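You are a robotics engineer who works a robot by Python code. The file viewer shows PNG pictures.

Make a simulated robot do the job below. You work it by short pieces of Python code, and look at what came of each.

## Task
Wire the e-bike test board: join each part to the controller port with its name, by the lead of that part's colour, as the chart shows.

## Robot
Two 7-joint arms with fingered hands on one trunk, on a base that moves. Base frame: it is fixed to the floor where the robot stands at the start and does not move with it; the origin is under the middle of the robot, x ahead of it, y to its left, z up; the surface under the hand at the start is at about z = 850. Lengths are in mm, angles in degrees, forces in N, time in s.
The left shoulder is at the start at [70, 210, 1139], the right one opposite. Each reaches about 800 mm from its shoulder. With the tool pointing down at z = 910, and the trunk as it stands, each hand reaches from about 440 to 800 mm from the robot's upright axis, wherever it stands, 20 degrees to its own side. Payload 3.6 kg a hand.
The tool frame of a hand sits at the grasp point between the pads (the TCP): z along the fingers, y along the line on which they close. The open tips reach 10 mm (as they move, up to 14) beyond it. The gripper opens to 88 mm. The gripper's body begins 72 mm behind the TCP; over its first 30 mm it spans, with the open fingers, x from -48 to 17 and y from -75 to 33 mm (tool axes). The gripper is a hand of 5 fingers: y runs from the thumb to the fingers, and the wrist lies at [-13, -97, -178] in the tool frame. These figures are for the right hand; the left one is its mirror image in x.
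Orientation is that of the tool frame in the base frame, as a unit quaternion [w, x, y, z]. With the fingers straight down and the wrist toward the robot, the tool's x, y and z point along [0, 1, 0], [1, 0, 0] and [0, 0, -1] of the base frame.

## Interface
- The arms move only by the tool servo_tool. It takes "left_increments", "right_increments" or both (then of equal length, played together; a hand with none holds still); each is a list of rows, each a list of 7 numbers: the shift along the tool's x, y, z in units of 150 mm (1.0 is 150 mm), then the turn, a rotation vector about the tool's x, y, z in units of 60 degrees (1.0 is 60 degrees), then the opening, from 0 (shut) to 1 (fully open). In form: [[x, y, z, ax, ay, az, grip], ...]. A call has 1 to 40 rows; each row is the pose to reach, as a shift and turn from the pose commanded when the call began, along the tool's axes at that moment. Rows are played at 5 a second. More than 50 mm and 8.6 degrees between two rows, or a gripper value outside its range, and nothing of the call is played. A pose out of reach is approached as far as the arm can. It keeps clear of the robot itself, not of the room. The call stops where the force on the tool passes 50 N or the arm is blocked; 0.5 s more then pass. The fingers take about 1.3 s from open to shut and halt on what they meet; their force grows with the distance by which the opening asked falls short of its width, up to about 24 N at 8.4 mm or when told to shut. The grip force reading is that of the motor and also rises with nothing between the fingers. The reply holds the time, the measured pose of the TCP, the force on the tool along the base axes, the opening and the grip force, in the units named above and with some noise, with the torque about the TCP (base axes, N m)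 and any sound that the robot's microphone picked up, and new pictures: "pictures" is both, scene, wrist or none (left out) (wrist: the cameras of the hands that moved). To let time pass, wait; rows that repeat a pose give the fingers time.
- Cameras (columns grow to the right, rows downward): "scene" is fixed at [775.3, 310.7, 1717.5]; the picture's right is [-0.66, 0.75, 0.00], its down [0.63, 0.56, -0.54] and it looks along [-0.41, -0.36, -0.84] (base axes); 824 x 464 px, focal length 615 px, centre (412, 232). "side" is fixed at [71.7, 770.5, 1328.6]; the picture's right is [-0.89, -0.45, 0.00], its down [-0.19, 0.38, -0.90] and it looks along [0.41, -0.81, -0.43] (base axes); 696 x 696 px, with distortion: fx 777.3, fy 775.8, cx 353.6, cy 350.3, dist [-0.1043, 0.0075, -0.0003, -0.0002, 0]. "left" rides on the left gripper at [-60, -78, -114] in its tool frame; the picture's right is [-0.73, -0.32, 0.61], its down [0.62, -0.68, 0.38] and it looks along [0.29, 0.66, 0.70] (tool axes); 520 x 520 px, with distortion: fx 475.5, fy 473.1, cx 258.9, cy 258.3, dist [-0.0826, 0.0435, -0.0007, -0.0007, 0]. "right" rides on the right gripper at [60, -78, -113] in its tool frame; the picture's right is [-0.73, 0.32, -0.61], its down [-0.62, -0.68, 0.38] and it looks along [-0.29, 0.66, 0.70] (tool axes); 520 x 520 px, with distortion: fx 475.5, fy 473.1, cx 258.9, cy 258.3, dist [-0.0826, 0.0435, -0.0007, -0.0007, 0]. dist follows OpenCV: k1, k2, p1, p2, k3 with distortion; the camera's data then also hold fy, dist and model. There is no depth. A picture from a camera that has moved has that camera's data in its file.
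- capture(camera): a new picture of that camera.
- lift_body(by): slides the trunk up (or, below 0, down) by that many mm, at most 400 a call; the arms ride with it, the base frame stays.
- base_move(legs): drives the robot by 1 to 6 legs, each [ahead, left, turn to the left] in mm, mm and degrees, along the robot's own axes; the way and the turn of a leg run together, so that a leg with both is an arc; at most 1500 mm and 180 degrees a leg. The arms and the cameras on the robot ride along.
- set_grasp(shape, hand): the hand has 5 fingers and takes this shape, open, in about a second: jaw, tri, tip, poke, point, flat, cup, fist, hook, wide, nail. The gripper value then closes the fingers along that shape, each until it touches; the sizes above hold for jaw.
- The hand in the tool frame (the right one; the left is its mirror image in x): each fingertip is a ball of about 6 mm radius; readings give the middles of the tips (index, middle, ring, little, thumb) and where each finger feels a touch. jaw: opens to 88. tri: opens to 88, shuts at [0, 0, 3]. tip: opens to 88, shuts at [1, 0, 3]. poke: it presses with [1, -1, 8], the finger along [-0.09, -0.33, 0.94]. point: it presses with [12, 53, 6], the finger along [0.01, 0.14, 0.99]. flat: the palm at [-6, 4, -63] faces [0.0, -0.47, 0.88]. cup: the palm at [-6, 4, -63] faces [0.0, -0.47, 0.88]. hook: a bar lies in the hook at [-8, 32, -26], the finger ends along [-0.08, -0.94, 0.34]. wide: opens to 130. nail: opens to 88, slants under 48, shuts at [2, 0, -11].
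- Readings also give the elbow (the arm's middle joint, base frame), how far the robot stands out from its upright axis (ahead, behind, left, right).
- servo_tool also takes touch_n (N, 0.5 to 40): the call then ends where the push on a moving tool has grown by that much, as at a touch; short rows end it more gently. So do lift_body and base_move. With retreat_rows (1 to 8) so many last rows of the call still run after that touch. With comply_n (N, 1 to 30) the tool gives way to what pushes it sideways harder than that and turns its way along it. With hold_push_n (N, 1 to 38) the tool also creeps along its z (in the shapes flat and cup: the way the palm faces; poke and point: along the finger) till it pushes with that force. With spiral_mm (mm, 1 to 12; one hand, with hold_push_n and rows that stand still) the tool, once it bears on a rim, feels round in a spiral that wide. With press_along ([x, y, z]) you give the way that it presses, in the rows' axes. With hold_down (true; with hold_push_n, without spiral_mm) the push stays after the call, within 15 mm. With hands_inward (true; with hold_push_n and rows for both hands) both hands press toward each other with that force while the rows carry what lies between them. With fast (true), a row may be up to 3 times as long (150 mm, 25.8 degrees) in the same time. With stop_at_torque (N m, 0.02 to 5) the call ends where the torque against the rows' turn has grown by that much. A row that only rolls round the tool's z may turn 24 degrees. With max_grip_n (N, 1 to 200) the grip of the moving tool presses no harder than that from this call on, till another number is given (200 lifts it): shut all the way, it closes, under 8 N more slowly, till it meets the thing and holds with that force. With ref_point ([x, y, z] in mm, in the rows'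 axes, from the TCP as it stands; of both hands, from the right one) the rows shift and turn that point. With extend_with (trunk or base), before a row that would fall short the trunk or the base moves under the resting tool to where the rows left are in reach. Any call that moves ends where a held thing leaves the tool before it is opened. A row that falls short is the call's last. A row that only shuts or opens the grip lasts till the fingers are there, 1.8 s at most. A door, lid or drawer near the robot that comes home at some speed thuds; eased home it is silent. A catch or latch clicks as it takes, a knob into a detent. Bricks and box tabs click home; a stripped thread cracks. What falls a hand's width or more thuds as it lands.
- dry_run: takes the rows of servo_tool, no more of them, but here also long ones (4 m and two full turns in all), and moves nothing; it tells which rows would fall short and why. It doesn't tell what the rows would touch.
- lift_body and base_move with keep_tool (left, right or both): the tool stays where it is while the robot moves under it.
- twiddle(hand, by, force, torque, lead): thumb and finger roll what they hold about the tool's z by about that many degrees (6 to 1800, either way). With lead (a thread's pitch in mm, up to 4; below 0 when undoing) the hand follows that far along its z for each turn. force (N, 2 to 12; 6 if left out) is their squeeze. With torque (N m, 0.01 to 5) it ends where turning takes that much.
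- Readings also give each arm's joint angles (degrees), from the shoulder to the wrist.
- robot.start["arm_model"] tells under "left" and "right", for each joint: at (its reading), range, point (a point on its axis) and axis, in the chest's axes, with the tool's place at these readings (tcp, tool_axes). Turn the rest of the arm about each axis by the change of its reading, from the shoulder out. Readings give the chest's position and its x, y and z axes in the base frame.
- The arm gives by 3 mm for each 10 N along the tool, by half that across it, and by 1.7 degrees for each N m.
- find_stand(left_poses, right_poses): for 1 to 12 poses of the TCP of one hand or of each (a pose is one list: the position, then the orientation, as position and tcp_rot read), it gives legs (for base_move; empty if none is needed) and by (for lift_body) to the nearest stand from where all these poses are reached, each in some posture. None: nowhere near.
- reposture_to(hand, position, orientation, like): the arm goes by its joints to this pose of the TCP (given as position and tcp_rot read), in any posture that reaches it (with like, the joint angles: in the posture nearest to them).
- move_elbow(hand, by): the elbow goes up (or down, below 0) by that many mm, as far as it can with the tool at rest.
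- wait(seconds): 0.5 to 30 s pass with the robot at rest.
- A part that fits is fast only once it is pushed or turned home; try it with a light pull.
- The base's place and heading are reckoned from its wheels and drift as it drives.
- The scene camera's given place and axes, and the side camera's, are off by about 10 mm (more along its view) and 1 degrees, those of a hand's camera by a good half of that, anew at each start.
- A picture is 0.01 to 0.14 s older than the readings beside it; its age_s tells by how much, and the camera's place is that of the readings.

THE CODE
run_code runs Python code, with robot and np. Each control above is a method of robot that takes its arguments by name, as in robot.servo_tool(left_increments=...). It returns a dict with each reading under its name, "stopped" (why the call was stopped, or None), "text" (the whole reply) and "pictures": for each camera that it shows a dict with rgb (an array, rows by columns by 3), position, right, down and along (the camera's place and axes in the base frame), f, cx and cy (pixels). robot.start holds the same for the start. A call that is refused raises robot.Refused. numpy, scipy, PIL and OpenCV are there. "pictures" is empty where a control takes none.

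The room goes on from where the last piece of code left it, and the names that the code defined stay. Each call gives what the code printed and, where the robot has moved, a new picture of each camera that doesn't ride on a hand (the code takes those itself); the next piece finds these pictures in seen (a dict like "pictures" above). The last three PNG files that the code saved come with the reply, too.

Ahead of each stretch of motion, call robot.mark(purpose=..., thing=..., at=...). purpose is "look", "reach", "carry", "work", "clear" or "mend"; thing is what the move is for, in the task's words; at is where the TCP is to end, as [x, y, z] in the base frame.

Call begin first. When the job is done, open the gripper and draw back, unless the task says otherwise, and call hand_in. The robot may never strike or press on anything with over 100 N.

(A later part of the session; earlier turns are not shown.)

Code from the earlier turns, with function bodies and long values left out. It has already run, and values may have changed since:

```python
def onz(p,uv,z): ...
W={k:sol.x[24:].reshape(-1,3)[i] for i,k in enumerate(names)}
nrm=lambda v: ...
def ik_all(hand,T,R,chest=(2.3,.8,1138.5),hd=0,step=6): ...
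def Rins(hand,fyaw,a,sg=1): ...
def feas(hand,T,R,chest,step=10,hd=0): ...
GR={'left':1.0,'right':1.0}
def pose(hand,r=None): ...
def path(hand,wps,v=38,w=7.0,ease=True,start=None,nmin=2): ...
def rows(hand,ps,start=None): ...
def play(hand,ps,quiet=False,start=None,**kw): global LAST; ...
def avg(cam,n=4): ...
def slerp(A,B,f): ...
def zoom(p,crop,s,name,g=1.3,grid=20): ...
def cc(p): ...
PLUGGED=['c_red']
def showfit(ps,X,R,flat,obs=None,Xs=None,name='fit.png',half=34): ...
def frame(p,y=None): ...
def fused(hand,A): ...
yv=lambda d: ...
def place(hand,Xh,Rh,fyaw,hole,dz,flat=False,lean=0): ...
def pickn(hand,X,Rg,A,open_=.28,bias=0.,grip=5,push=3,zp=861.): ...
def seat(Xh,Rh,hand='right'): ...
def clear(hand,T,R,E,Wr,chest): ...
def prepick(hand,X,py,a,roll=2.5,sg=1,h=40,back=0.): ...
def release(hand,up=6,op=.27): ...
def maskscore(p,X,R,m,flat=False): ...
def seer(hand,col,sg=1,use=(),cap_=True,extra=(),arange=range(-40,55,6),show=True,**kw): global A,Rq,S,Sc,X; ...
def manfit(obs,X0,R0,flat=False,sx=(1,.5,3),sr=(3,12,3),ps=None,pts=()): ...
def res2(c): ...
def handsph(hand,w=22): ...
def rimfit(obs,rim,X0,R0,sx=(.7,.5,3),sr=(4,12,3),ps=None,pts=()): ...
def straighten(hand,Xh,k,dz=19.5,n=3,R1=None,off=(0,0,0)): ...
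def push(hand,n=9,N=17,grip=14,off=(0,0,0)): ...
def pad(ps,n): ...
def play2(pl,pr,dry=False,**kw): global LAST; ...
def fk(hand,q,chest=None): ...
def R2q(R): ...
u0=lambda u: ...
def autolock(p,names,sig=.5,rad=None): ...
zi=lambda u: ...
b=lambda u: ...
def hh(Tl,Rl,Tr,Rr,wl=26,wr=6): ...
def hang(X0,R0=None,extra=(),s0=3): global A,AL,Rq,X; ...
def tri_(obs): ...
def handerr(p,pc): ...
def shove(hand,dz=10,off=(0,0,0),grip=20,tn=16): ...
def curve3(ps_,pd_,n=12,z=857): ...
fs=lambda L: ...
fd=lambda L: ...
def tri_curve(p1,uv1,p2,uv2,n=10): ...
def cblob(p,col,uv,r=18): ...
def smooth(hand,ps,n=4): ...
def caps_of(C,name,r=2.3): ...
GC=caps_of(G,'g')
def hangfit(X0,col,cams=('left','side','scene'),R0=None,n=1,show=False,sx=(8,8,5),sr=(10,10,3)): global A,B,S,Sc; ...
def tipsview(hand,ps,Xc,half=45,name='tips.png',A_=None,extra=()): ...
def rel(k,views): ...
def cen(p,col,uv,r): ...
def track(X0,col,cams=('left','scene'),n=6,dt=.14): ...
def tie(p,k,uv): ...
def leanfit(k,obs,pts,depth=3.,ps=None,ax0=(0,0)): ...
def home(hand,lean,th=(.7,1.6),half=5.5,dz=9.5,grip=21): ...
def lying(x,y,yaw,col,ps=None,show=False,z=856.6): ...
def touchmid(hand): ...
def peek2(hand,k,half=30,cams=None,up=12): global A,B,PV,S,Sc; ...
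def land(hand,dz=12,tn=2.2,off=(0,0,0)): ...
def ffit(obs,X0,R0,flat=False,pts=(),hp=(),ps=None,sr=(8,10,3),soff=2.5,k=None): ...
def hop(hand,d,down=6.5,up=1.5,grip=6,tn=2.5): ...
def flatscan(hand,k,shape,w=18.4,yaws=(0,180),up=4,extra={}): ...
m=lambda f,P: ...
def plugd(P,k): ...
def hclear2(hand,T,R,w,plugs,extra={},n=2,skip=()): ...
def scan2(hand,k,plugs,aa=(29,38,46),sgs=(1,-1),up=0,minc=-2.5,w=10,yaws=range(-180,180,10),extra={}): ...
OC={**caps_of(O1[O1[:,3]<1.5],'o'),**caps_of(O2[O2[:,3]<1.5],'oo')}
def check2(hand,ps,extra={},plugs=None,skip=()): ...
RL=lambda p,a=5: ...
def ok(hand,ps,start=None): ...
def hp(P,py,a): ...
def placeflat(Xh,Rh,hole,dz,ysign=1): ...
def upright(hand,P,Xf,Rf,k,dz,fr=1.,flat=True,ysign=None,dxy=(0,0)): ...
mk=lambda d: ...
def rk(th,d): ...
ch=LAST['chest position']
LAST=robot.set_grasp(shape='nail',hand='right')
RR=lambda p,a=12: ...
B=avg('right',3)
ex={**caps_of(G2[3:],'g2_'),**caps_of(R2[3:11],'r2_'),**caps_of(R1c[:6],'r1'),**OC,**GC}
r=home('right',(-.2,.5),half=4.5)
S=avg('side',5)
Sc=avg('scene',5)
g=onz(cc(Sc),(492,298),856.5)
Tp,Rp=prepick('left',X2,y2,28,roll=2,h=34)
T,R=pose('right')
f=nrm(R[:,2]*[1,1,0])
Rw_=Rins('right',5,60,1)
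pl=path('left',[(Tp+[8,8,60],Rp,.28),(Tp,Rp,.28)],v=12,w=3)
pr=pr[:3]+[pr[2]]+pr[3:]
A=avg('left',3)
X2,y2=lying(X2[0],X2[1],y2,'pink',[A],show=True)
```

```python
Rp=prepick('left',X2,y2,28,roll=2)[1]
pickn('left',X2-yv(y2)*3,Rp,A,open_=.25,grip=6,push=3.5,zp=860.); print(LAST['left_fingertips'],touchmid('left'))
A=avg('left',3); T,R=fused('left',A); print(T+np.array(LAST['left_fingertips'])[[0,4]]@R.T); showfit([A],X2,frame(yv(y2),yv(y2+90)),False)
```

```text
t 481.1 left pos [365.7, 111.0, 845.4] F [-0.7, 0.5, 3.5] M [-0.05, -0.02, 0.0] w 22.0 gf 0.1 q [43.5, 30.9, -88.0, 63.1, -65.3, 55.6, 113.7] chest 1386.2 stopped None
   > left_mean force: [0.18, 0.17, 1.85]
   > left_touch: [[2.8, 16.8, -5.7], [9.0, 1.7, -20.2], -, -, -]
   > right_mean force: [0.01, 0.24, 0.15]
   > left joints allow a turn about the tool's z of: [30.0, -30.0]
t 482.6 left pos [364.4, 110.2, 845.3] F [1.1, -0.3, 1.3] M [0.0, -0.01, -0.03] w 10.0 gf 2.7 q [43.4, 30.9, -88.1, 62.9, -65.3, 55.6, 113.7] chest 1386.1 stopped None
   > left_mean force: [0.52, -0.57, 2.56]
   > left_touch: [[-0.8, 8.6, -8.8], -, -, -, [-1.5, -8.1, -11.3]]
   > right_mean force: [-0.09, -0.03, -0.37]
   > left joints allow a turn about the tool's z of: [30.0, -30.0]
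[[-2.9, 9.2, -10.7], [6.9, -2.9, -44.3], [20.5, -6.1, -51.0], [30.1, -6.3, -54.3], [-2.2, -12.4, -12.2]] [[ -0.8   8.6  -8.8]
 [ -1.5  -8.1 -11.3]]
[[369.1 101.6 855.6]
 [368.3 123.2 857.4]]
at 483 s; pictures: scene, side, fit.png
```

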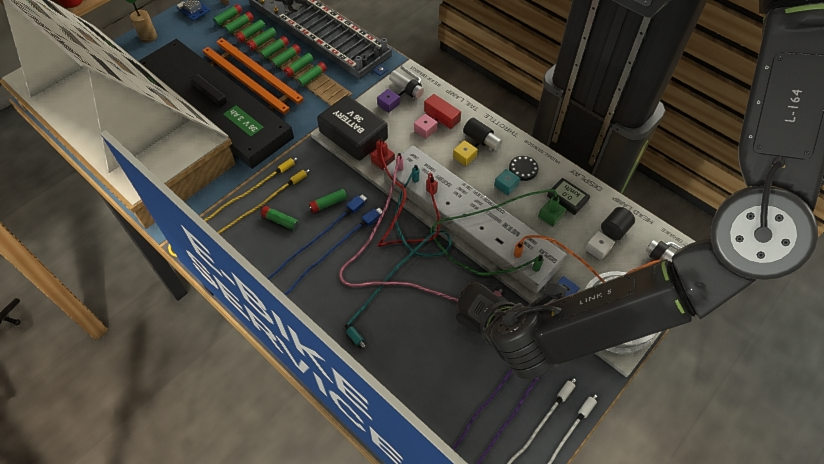

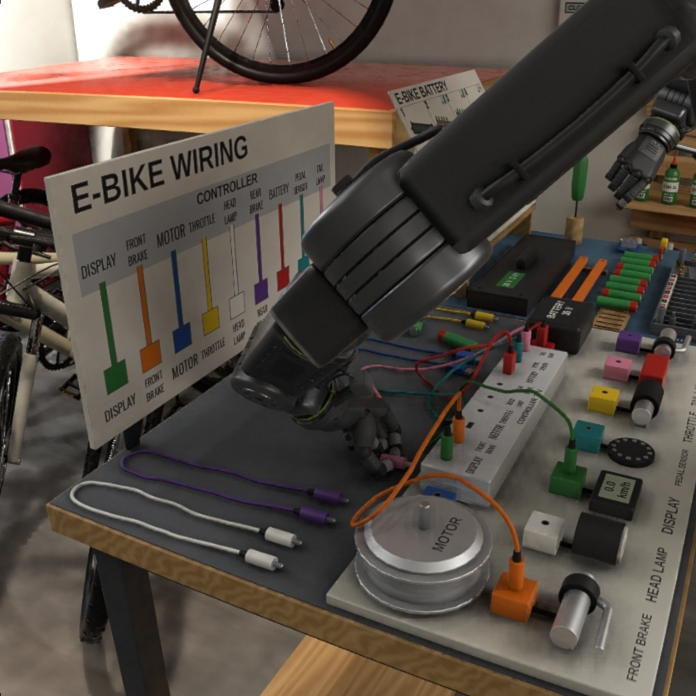

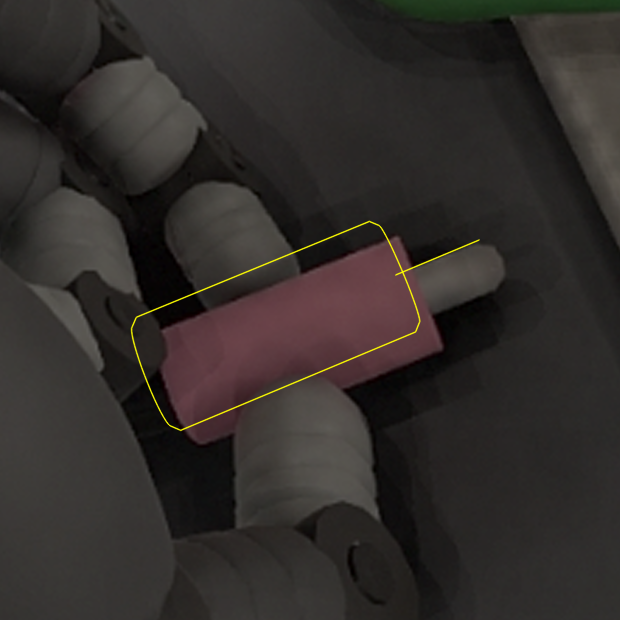

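```python
T,R=fused('left',A); p=R.T@yv(y2); Rh=frame(p,np.array([0,1.,0])); Xh=np.array(LAST['left_fingertips'])[[0,4]].mean(0)+p*3.; seat(Xh,Rh,'left')
scan2('left','p_pink',PLUGGED,aa=(24,28),sgs=(1,),minc=-3,up=3,yaws=range(-90,0,10))
def Rt(hand,py,el,Rh_):
    """hand orientation: held pin points along yaw py, el degrees below level"""
    pw=yv(py)*np.cos(np.radians(el))+np.array([0,0,-np.sin(np.radians(el))]); dn=nrm(np.array([0,0,-1.])*np.cos(np.radians(el))-yv(py)*np.sin(np.radians(el)))
    ph=Rh_[:,2]; f=nrm(np.array([0,0,1.])-ph*ph[2]); return np.c_[dn,np.cross(pw,dn),pw]@np.c_[f,np.cross(ph,f),ph].T
Ti,Ri=place('left',Xh,Rh,-42,W['p_pink'],7); print(hclear2('left',Ti-[0,0,17],Ri,10,PLUGGED,{},4))
wps=[(T+[8,-5,55],R,0),((385,20,1050),Rt('left',178,20,Rh),0),((350,-170,1240),Rt('left',160,55,Rh),0),((300,-335,1200),Rt('left',145,65,Rh),0),((235,-335,1065),Rt('left',138,85,Rh),0),((188,-240,990),Ri,0),(Ti+[0,0,30],Ri,0),(Ti,Ri,0)]
ps=smooth('left',path('left',wps,v=36,w=7),3)
check2('left',ps,OC,skip=('mat',)); print(min(hh(p_,R_,*pose('right')) for p_,R_,g in ps)); print([int(np.linalg.norm(p_+R_@(Xh-23*Rh[:,2])-W['c_pink']-[0,0,38])) for p_,R_,g in ps]); ok('left',ps)
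```

```text
a 28.0 tips along pin [-2.4 -3.6] plug axis beyond tips [-0.5  0.5]
left p_pink sg 1 a 24 -70:m20 c5 ctl/79 | -40:m20 c3 thr/74 | -20:m3 c14 thr/75
left p_pink sg 1 a 28 -70:m30 c5 ctl/79 | -60:m30 c5 p_teal/79 | -50:m30 c5 p_teal/79 | -40:m30 c7 thr/75 | -30:m30 c0 thr/75 | -20:m8 c16 thr/75
[(7.0, 'thr', 75), (10.2, 'p_pink', 0), (17.3, 'tail', 7), (19.7, 'p_teal', 79)]
left 33 margin [32, 32, 34, 37, 35, 34, 33, 34, 32, 28, 26, 25, 24, 24, 25, 28, 25, 19, 14, 9, 6, 6, 7, 10, 13, 17, 22, 27, 32, 35, 36, 36, 35]
  clear [((19.8, 'thr', 75), 32), ((23.5, 'thr', 75), 31), ((31.9, 'board', 12), 0), ((33.9, 'thr', 75), 30)]
108.4
[290, 286, 276, 265, 253, 245, 241, 240, 240, 243, 250, 262, 278, 297, 315, 325, 328, 328, 330, 331, 324, 307, 283, 260, 238, 214, 190, 168, 150, 135, 128, 126, 126]
left hand would fall short: row 25, 26, 27, 28, 29, 30, 31, 32, 33 (row 25: joint 5 at its end (1 is at the shoulder); short by 19.0 mm and 2.0 degrees; another posture of the arm reaches the last pose; with extend_with the robot looks for a place from which the rows are in reach)
at 483 s; pictures: scene, side
```

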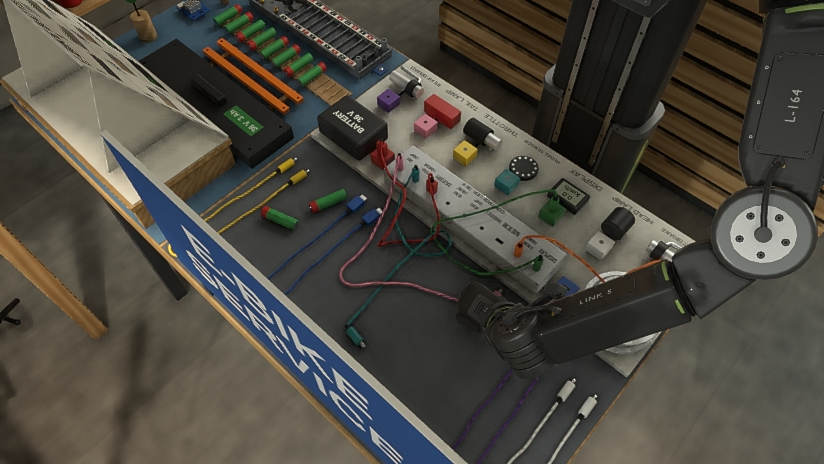

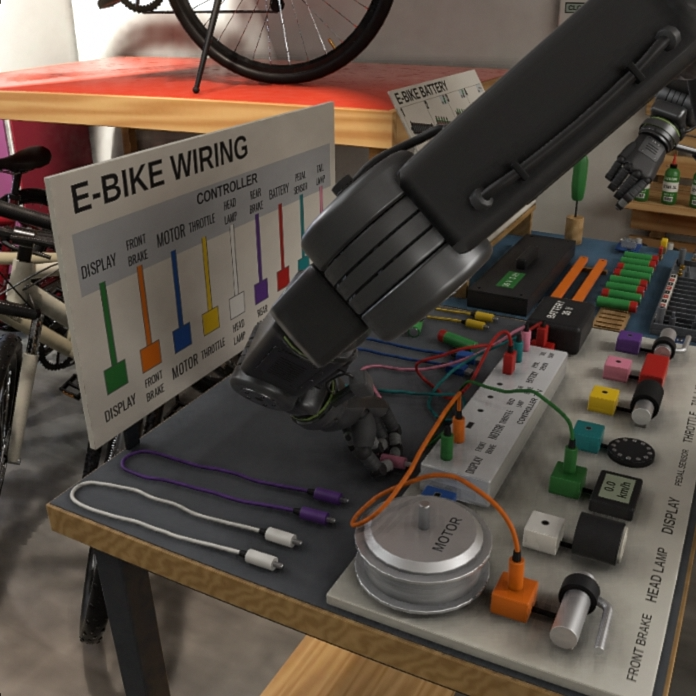

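```python
am=robot.start['arm_model']['left']; print([j['range'] for j in (am['joints'] if isinstance(am,dict) and 'joints' in am else am)] if not isinstance(am,dict) or 'joints' in am else am.keys())
for i in(0,6,12,16,20,24,28,32):
    p_,R_,g=ps[i]; s=[(int(min(mm,clear('left',p_,R_,E,Wr,ch))),np.round(q).astype(int).tolist()) for mm,q,E,Wr in ik_all('left',p_,R_,ch,0,15)]
    s=[x for x in s if x[0]>0]; a=[x for x in s if x[1][5]>0]; b=[x for x in s if x[1][5]<=0]
    print(i,p_.round(),'q6>0',sorted(a,reverse=True)[:2],'q6<0',sorted(b,reverse=True)[:2])
```

```text
dict_keys(['at', 'range', 'point', 'axis', 'slides', 'tcp', 'tool_axes'])
0 [365. 110. 851.] q6>0 [(32, [53, 30, -106, 64, -50, 49, 110]), (25, [44, 31, -88, 64, -66, 55, 115])] q6<0 [(32, [53, 30, -106, 64, 130, -49, -70]), (25, [44, 31, -88, 64, 114, -55, -65])]
6 [ 382.   37. 1019.] q6>0 [(30, [80, 36, -114, 103, -70, 35, 141]), (26, [66, 39, -95, 103, -82, 47, 146])] q6<0 [(34, [66, 39, -95, 103, 98, -47, -34]), (33, [80, 36, -114, 103, 110, -35, -39])]
12 [ 362. -103. 1173.] q6>0 [(10, [131, -1, -136, 119, 127, 4, -29]), (9, [122, 8, -128, 119, -107, 10, -163])] q6<0 [(24, [111, 15, -117, 119, 77, -23, 6]), (24, [98, 19, -106, 119, 76, -36, -1])]
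16 [ 337. -213. 1229.] q6>0 [(17, [125, -6, -115, 112, -119, 17, -154]), (10, [135, -12, -122, 112, -153, 8, -110])] q6<0 [(24, [101, 1, -98, 112, 66, -40, 3]), (24, [89, 2, -89, 112, 63, -52, -5])]
20 [ 295. -326. 1185.] q6>0 [(6, [73, -17, -89, 95, -132, 51, 160]), (5, [61, -18, -82, 95, -136, 59, 151])] q6<0 [(6, [73, -17, -89, 95, 48, -51, -20]), (5, [84, -17, -96, 95, 51, -42, -10])]
24 [ 236. -325. 1069.] q6>0 [] q6<0 [(12, [37, -10, -95, 97, 11, -42, -37]), (12, [26, -10, -86, 97, 13, -44, -53])]
28 [ 190. -236.  979.] q6>0 [(12, [51, -5, -128, 102, 146, 43, -160]), (10, [60, -12, -137, 102, 146, 50, -146])] q6<0 [(31, [20, 9, -97, 102, -13, -27, -38]), (31, [8, 9, -86, 102, 2, -26, -64])]
32 [ 185. -207.  916.] q6>0 [(14, [-4, 11, -73, 93, -150, 16, 75]), (13, [46, -2, -134, 93, 130, 41, -147])] q6<0 [(35, [17, 12, -99, 93, -33, -17, -20]), (35, [7, 13, -86, 93, -2, -13, -62])]
at 483 s; pictures: none, as the robot has not moved
```

```python
def dry(hand,ps,start=None): return robot.dry_run(**{hand+'_increments':rows(hand,ps,start)})['text'].split('\n')[0]
res=[]
for (p1,e1) in((178,20),(178,45),(160,45),(195,45),(160,70)):
    for (p2,e2) in((160,55),(140,55),(175,55),(160,75),(140,75)):
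        wps=[(T+[8,-5,55],R,0),((385,20,1050),Rt('left',p1,e1,Rh),0),((350,-170,1240),Rt('left',p2,e2,Rh),0),((300,-330,1200),Rt('left',145,70,Rh),0),((235,-330,1065),Rt('left',138,85,Rh),0),((188,-240,990),Ri,0),(Ti+[0,0,30],Ri,0),(Ti,Ri,0)]
        ps=smooth('left',path('left',wps,v=36,w=7),3); t=dry('left',ps); res.append(((p1,e1,p2,e2),len(ps),t[:22]+t[t.find('('):t.find('(')+32] if '(' in t else t))
for r in res: print(r)
```

```text
((178, 20, 160, 55), 33, 'left hand would fall s(row 25: the arm would meet the ')
((178, 20, 140, 55), 33, 'left hand would fall s(row 25: the arm would meet the ')
((178, 20, 175, 55), 33, 'left hand would fall s(row 17: the arm would meet the ')
((178, 20, 160, 75), 33, 'left hand would fall s(row 25: the arm would meet the ')
((178, 20, 140, 75), 34, 'left hand would fall s(row 26: the arm would meet the ')
((178, 45, 160, 55), 34, 'left hand would fall s(row 26: joint 5 at its end (1 i')
((178, 45, 140, 55), 34, 'left hand would fall s(row 26: joint 5 at its end (1 i')
((178, 45, 175, 55), 34, 'left hand would fall s(row 15: joint 6, 7 at its end (')
((178, 45, 160, 75), 34, 'left hand would fall s(row 26: joint 5 at its end (1 i')
((178, 45, 140, 75), 34, 'left hand would fall s(row 26: joint 5 at its end (1 i')
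((160, 45, 160, 55), 35, 'left hand would fall s(row 27: joint 5 at its end (1 i')
((160, 45, 140, 55), 35, 'left hand would fall s(row 27: joint 5 at its end (1 i')
((160, 45, 175, 55), 35, 'left hand would fall s(row 20: the arm would meet the ')
((160, 45, 160, 75), 35, 'left hand would fall s(row 27: joint 5 at its end (1 i')
((160, 45, 140, 75), 35, 'left hand would fall s(row 27: joint 5 at its end (1 i')
((195, 45, 160, 55), 34, 'left hand would fall s(row 26: joint 5 at its end (1 i')
((195, 45, 140, 55), 35, 'left hand would fall s(row 27: joint 5 at its end (1 i')
((195, 45, 175, 55), 34, 'left hand would fall s(row 13: joint 6, 7 at its end (')
((195, 45, 160, 75), 34, 'left hand would fall s(row 26: joint 5 at its end (1 i')
((195, 45, 140, 75), 36, 'left hand would fall s(row 28: joint 5 at its end (1 i')
((160, 70, 160, 55), 38, 'left hand would fall s(row 30: the arm would meet the ')
((160, 70, 140, 55), 38, 'left hand would fall s(row 30: the arm would meet the ')
((160, 70, 175, 55), 38, 'every row is in reach')
((160, 70, 160, 75), 38, 'left hand would fall s(row 30: the arm would meet the ')
((160, 70, 140, 75), 38, 'left hand would fall s(row 30: the arm would meet the ')
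at 483 s; pictures: scene, side
```

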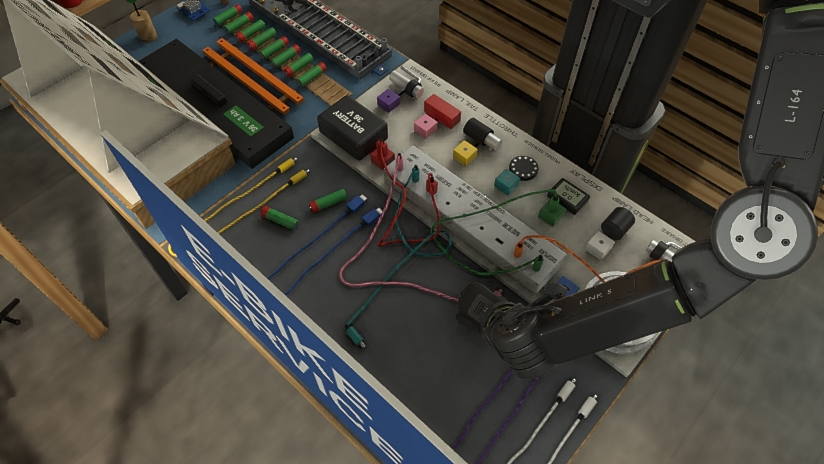

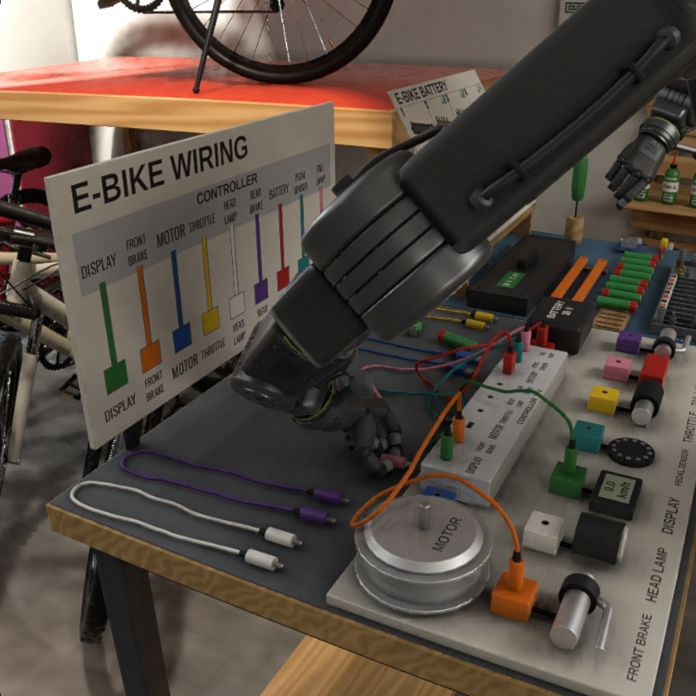

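```python
def mkp(p1,e1,z1,p2,e2,p3=148):
    wps=[(T+[8,-5,50],R,0),((385,30,z1),Rt('left',p1,e1,Rh),0),((345,-170,1235),Rt('left',p2,e2,Rh),0),((300,-325,1195),Rt('left',p3,70,Rh),0),((235,-325,1065),Rt('left',138,85,Rh),0),((188,-240,990),Ri,0),(Ti+[0,0,30],Ri,0),(Ti,Ri,0)]
    return smooth('left',path('left',wps,v=40,w=8),3)
for z1 in(1000,1050):
  for (p1,e1) in((175,70),(160,70),(175,85),(160,85),(190,80)):
    out=[]
    for (p2,e2) in((160,60),(170,60),(180,60),(170,72),(180,72)):
        ps=mkp(p1,e1,z1,p2,e2); t=dry('left',ps); out.append('ok%d'%len(ps) if 'every' in t else t[t.find('(')+1:t.find('(')+16])
    print(z1,p1,e1,out)
```

```text
1000 175 70 ['row 28: joint 5', 'ok35', 'ok35', 'ok35', 'ok35']
1000 160 70 ['row 28: joint 5', 'row 28: joint 5', 'ok35', 'ok35', 'ok35']
1000 175 85 ['ok37', 'ok37', 'ok37', 'ok37', 'ok37']
1000 160 85 ['ok37', 'ok37', 'ok37', 'ok37', 'ok37']
1000 190 80 ['ok36', 'ok36', 'ok36', 'ok36', 'ok36']
1050 175 70 ['ok34', 'ok34', 'ok34', 'ok34', 'ok34']
1050 160 70 ['row 27: joint 5', 'row 27: joint 5', 'ok34', 'row 27: joint 5', 'ok34']
1050 175 85 ['ok36', 'ok36', 'ok36', 'ok36', 'ok36']
1050 160 85 ['row 29: joint 5', 'row 29: joint 5', 'ok36', 'ok36', 'ok36']
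1050 190 80 ['row 11: joint 5', 'row 11: joint 5', 'row 11: joint 5', 'row 11: joint 5', 'row 11: joint 5']
at 483 s; pictures: scene, side
```

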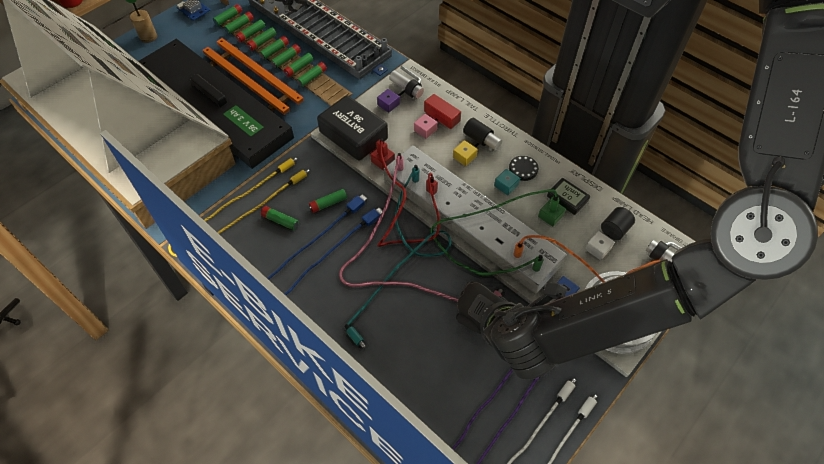

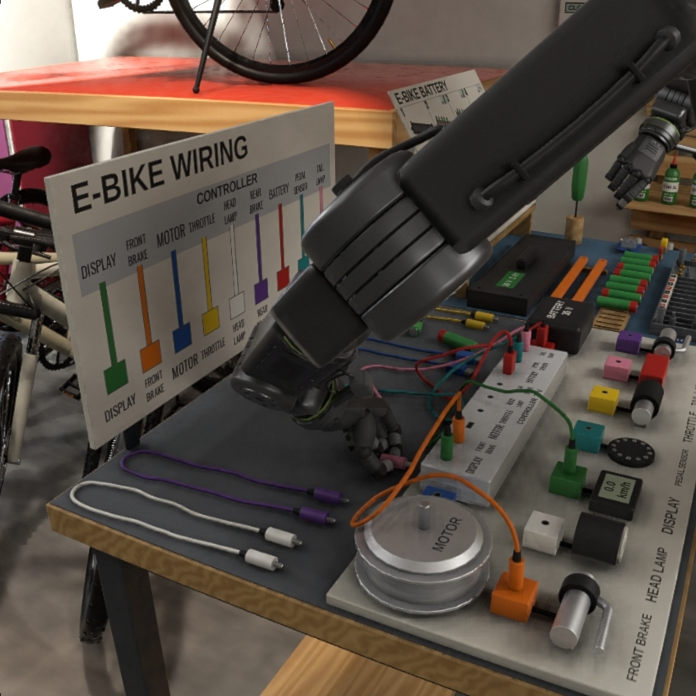

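```python
ps=mkp(175,78,1015,175,64); check2('left',ps,{**OC,**GC},skip=('mat',)); print(min(hh(p_,R_,*pose('right')) for p_,R_,g in ps))
if ok('left',ps):
    robot.mark(purpose='carry',thing='pink lead to the TAIL LAMP socket',at=[float(x) for x in Ti-[0,0,17]])
    play('left',ps,max_grip_n=7); print(LAST['left_fingertips'])
    mp=peek2('left','p_pink',half=32,up=18,cams=('left','right','scene'))
```

```text
left 36 margin [32, 33, 37, 38, 38, 43, 37, 32, 27, 23, 20, 18, 16, 13, 10, 9, 9, 10, 13, 16, 21, 19, 16, 11, 8, 8, 9, 12, 16, 21, 26, 31, 34, 36, 36, 35]
  clear [((19.8, 'thr', 75), 35), ((23.9, 'thr', 75), 34), ((32.1, 'board', 12), 0), ((35.1, 'thr', 75), 33)]
119.2
every row is in reach
t 491.2 left pos [185.4, -205.9, 915.5] F [-0.4, 0.1, -0.3] M [-0.01, 0.0, 0.01] w 7.2 gf 3.2 q [14.5, 13.0, -95.2, 93.7, -25.9, -14.8, -29.8] chest 1387.3 stopped None
   > left_touch: [[-3.2, 4.6, -10.3], -, -, -, [-2.0, -8.0, -11.4]]
   > left joints allow a turn about the tool's z of: [70.0, -70.0]
[[-2.7, 7.6, -10.3], [7.1, -3.2, -46.5], [21.4, -5.4, -51.9], [30.4, -5.8, -57.2], [-2.2, -11.7, -11.0]]
left p_pink [473. 243.] right p_pink [760. 363.] scene p_pink [1546.  434.]
at 491 s; pictures: scene, side, peek.png
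```

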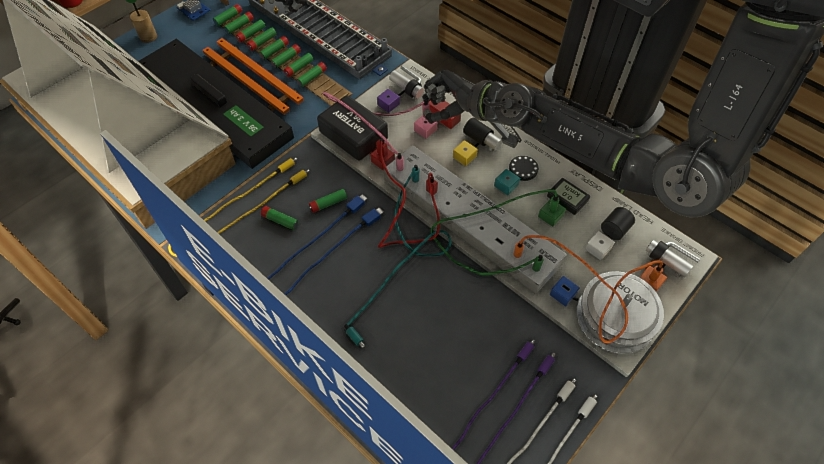

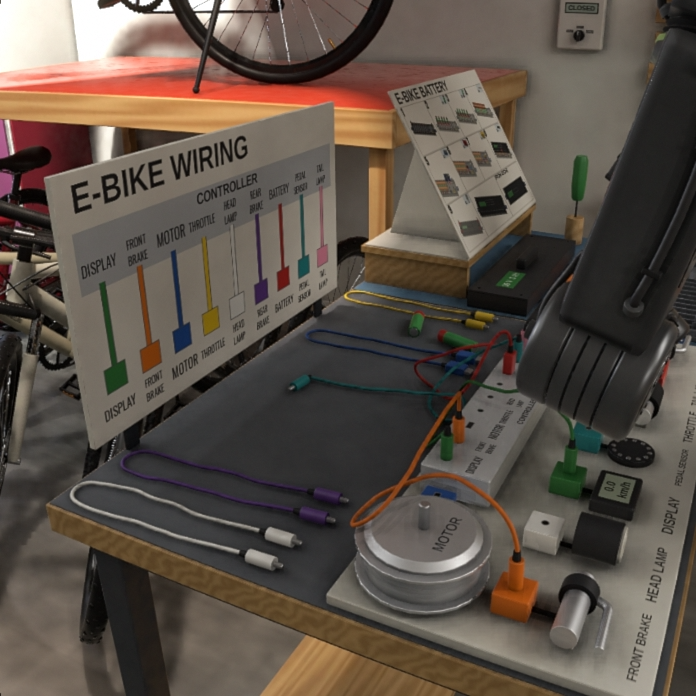

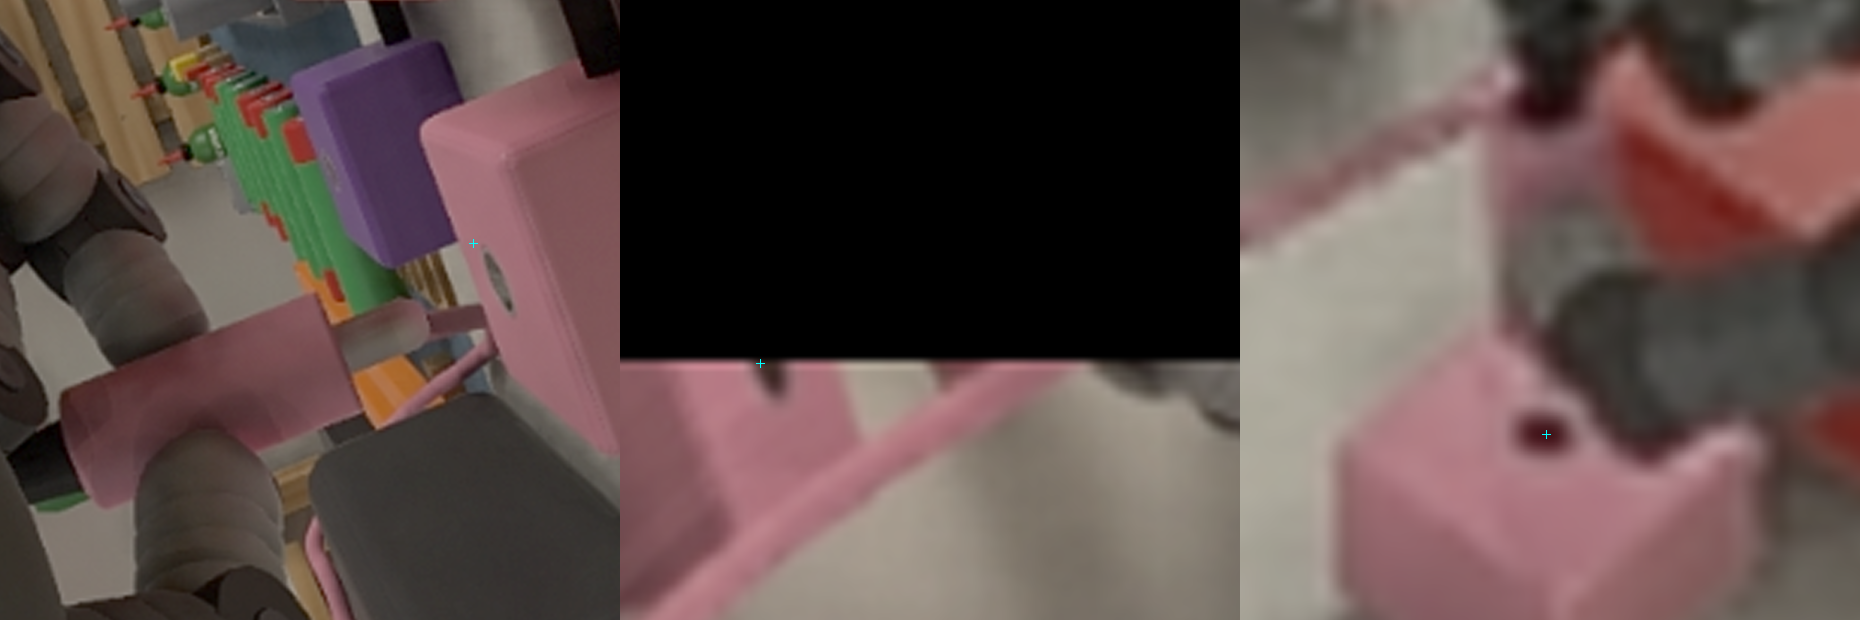

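```python
T,R=fused('left',A); Xw=T+R@Xh; Rw=R@Rh
obs=[(A,'b',m(mp[0],[(314,293),(270,309),(220,329),(100,376),(66,391),(61,420),(75,470),(100,507),(125,500),(280,444),(320,429),(360,413),(350,372),(325,315)])),
     (A,'p',m(mp[0],[(345,320),(380,307),(405,298),(429,314),(418,337),(385,351),(355,362)])),
     (Sc,'b',m(mp[2],[(1484,150),(1488,210),(1494,280),(1612,140)]))]
pts=[(Sc,mp[2](1546,85),-19,1.2)]
hp_=[(A,mp[0](499,281),W['p_pink'],.5),(A,mp[0](334,172),W['p_purple'],1.2)]
Xf,Rf,off=ffit(obs,Xw+[-3,-3,2],Rw,False,pts=pts,hp=hp_,ps=[A,Sc],k='p_pink',soff=3.5); print((Rf[:,2]*57.3).round(1))
```

```text
ffit [ 1.5  1.3 -0.8  3.9 -3.7  0.  -5.8  3.4  1.9] res [ 0.3  0.4  0.2  0.1 -0.7 -0.4  0.5 -0.3 -1.3  0.7  1.   1.   0.2 -0.9 -1.  -1.4 -0.9  0.9 -5.5 -5.7 -6.1 -0.1 -0.1 -0.3 -0.4 -0.1 -1.1  0.1 -0.  -0.6 -0.1] axis [-0.   0.1 -1. ]
   ball-hole [-0.1  1.8 11.4] centre [ 0.  -0.1 32.6]
[ -0.5   5.1 -57.1]
at 491 s; pictures: fit.png
```

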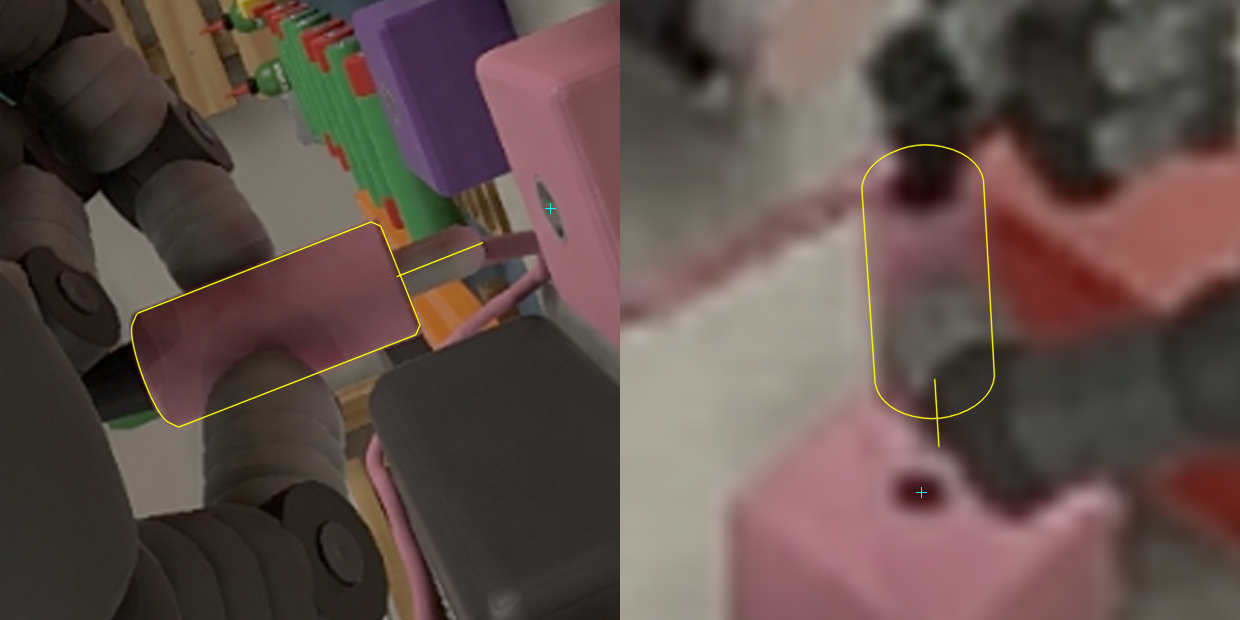

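```python
def settle(hand,Xf,Rf,k,fr=.8,dxy=(0,0),over=5,tn=2.5):
    P=A if hand=='left' else B
    Tn,Rn,st=upright(hand,P,Xf,Rf,k,0.,fr=fr,flat=False,dxy=dxy); h=max(3.5,0)
    ps=[(st[0]+(Tn+[0,0,4]-st[0])*.5,slerp(st[1],Rn,.5),0),(Tn+[0,0,3.5],Rn,0),(Tn+[0,0,.5],Rn,0),(Tn+[0,0,-2.5],Rn,0),(Tn+[0,0,-over],Rn,0)]
    play(hand,ps,start=st,touch_n=tn,max_grip_n=7); print('from level',(pose(hand)[0]-Tn).round(1),LAST[hand+'_fingertips'])
    return st[1].T@(Xf-st[0]),st[1].T@Rf
robot.mark(purpose='work',thing='pink lead into the TAIL LAMP socket',at=[float(x) for x in Ti-[0,0,17]])
Xh2,Rh2=settle('left',Xf,Rf,'p_pink',fr=.6,dxy=(0,.4))
mp=peek2('left','p_pink',half=28,up=14,cams=('left','scene'))
```

```text
t 493.1 left pos [184.3, -207.0, 906.0] F [-0.3, -0.2, -1.3] M [-0.01, 0.03, -0.01] w 7.2 gf 3.8 q [9.5, 12.8, -90.0, 89.5, -30.7, -7.5, -30.2] chest 1387.2 stopped stopped in row 5 (left hand): the force on the tool changed by as much as was asked; the commanded pose now lies on the row's line, as far along as the tool got
   > left_touch: [[-2.5, 5.3, -9.3], -, -, -, [-2.2, -8.3, -10.8]]
   > left joints allow a turn about the tool's z of: [70.0, -70.0]
   > stopped in row 5 (left hand): the force on the tool changed by as much as was asked; the commanded pose now lies on the row's line, as far along as the tool got
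from level [-1.9 -0.8 -2.2] [[-2.7, 7.6, -10.3], [7.1, -1.9, -46.0], [21.4, -5.4, -51.9], [30.4, -5.8, -57.2], [-2.2, -11.7, -11.0]]
left p_pink [455. 251.] scene p_pink [926. 420.]
at 493 s; pictures: scene, side, peek.png
```

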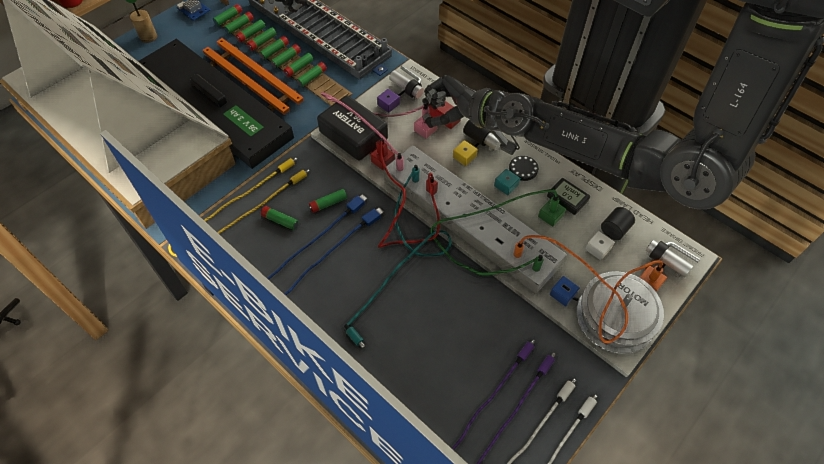

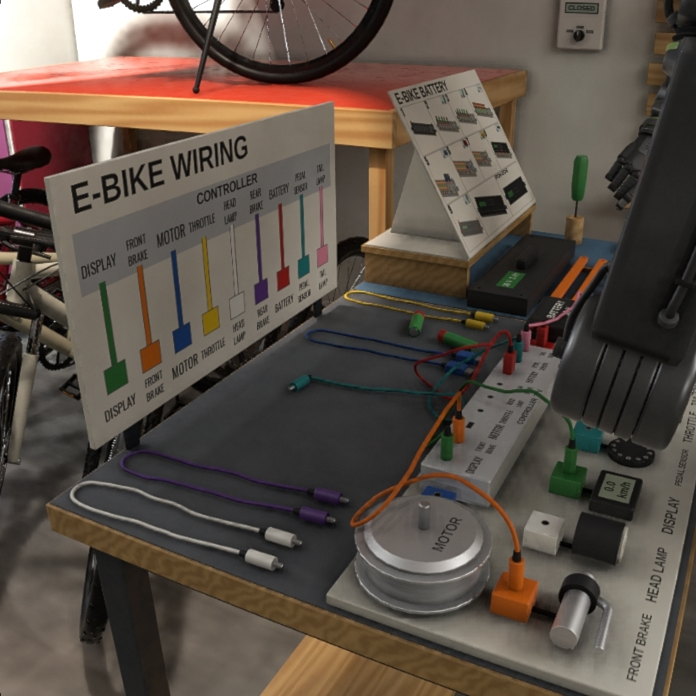

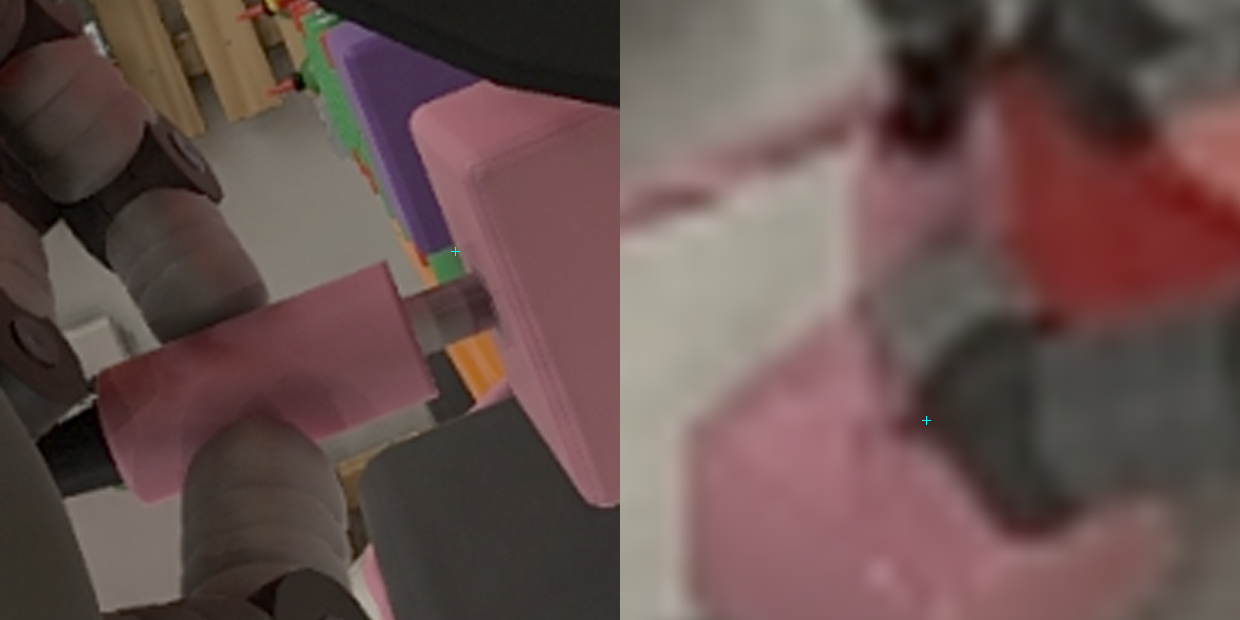

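```python
T,R=fused('left',A); Xw=T+R@Xh2; Rw=R@Rh2
obs=[(A,'b',m(mp[0],[(385,262),(340,278),(280,301),(140,357),(100,374),(97,405),(115,462),(143,501),(170,497),(335,439),(385,419),(437,398),(425,355),(397,290)])),
     (A,'p',m(mp[0],[(412,295),(445,283),(430,352),(470,338)])),
     (Sc,'b',m(mp[1],[(857,170),(856,230),(860,290),(995,130)]))]
pts=[(Sc,mp[1](925,112),-19,1.2)]
hp_=[(A,mp[0](488,299),W['p_pink'],.7)]
Xf,Rf,off=ffit(obs,Xw,Rw,False,pts=pts,hp=hp_,ps=[A,Sc],k='p_pink',soff=4); print((Rf[:,2]*57.3).round(1))
for dz in(0,-9): print(hclear2('left',T+off+[0,0,dz],R,10,PLUGGED,{},3,('p_pink',)))
H=handsph('left',10); print((T+off+H[68:80,:3]@R.T).round(),H[68:80,3].round()); print('cam',cc(A)['position']+off)
zs=zoom(Sc,(400,70,560,200),8,'zs.png',1.5); za=zoom(A,(0,0,520,520),2,'za.png',1.6)
```

```text
ffit [ 0.5  0.1 -0.7  0.3 -0.1  0.  -5.9  2.1  1.4] res [ 0.6  0.6  0.7 -0.3 -0.4  0.1  0.1 -1.3 -0.5  1.5  1.2  1.2 -0.3 -1.4 -0.5 -0.8 -1.5 -0.9 -0.3 -0.1 -0.5 -1.   0.1 -1.1 -0.1 -0. ] axis [ 0.   0.1 -1. ]
   ball-hole [-0.2  0.5  0.3] centre [-0.2 -0.5 21.6]
[  0.1   2.6 -57.2]
[(9.8, 'thr', 75), (22.6, 'p_teal', 79), (24.4, 'tail', 5)]
[(5.3, 'thr', 74), (15.7, 'tail', 6), (19.5, 'p_teal', 79)]
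[[141. -96. 968.]
 [138. -73. 976.]
 [135. -49. 984.]
 [132. -26. 992.]
 [131. -75. 932.]
 [132. -66. 921.]
 [134. -56. 911.]
 [135. -47. 900.]
 [135. -47. 900.]
 [134. -40. 900.]
 [133. -34. 901.]
 [133. -27. 901.]] [40. 41. 43. 44.  6.  8.  9. 11. 11. 11. 11. 11.]
cam [133.4 -56.4 897.8]
at 493 s; pictures: fit.png, zs.png, za.png
```

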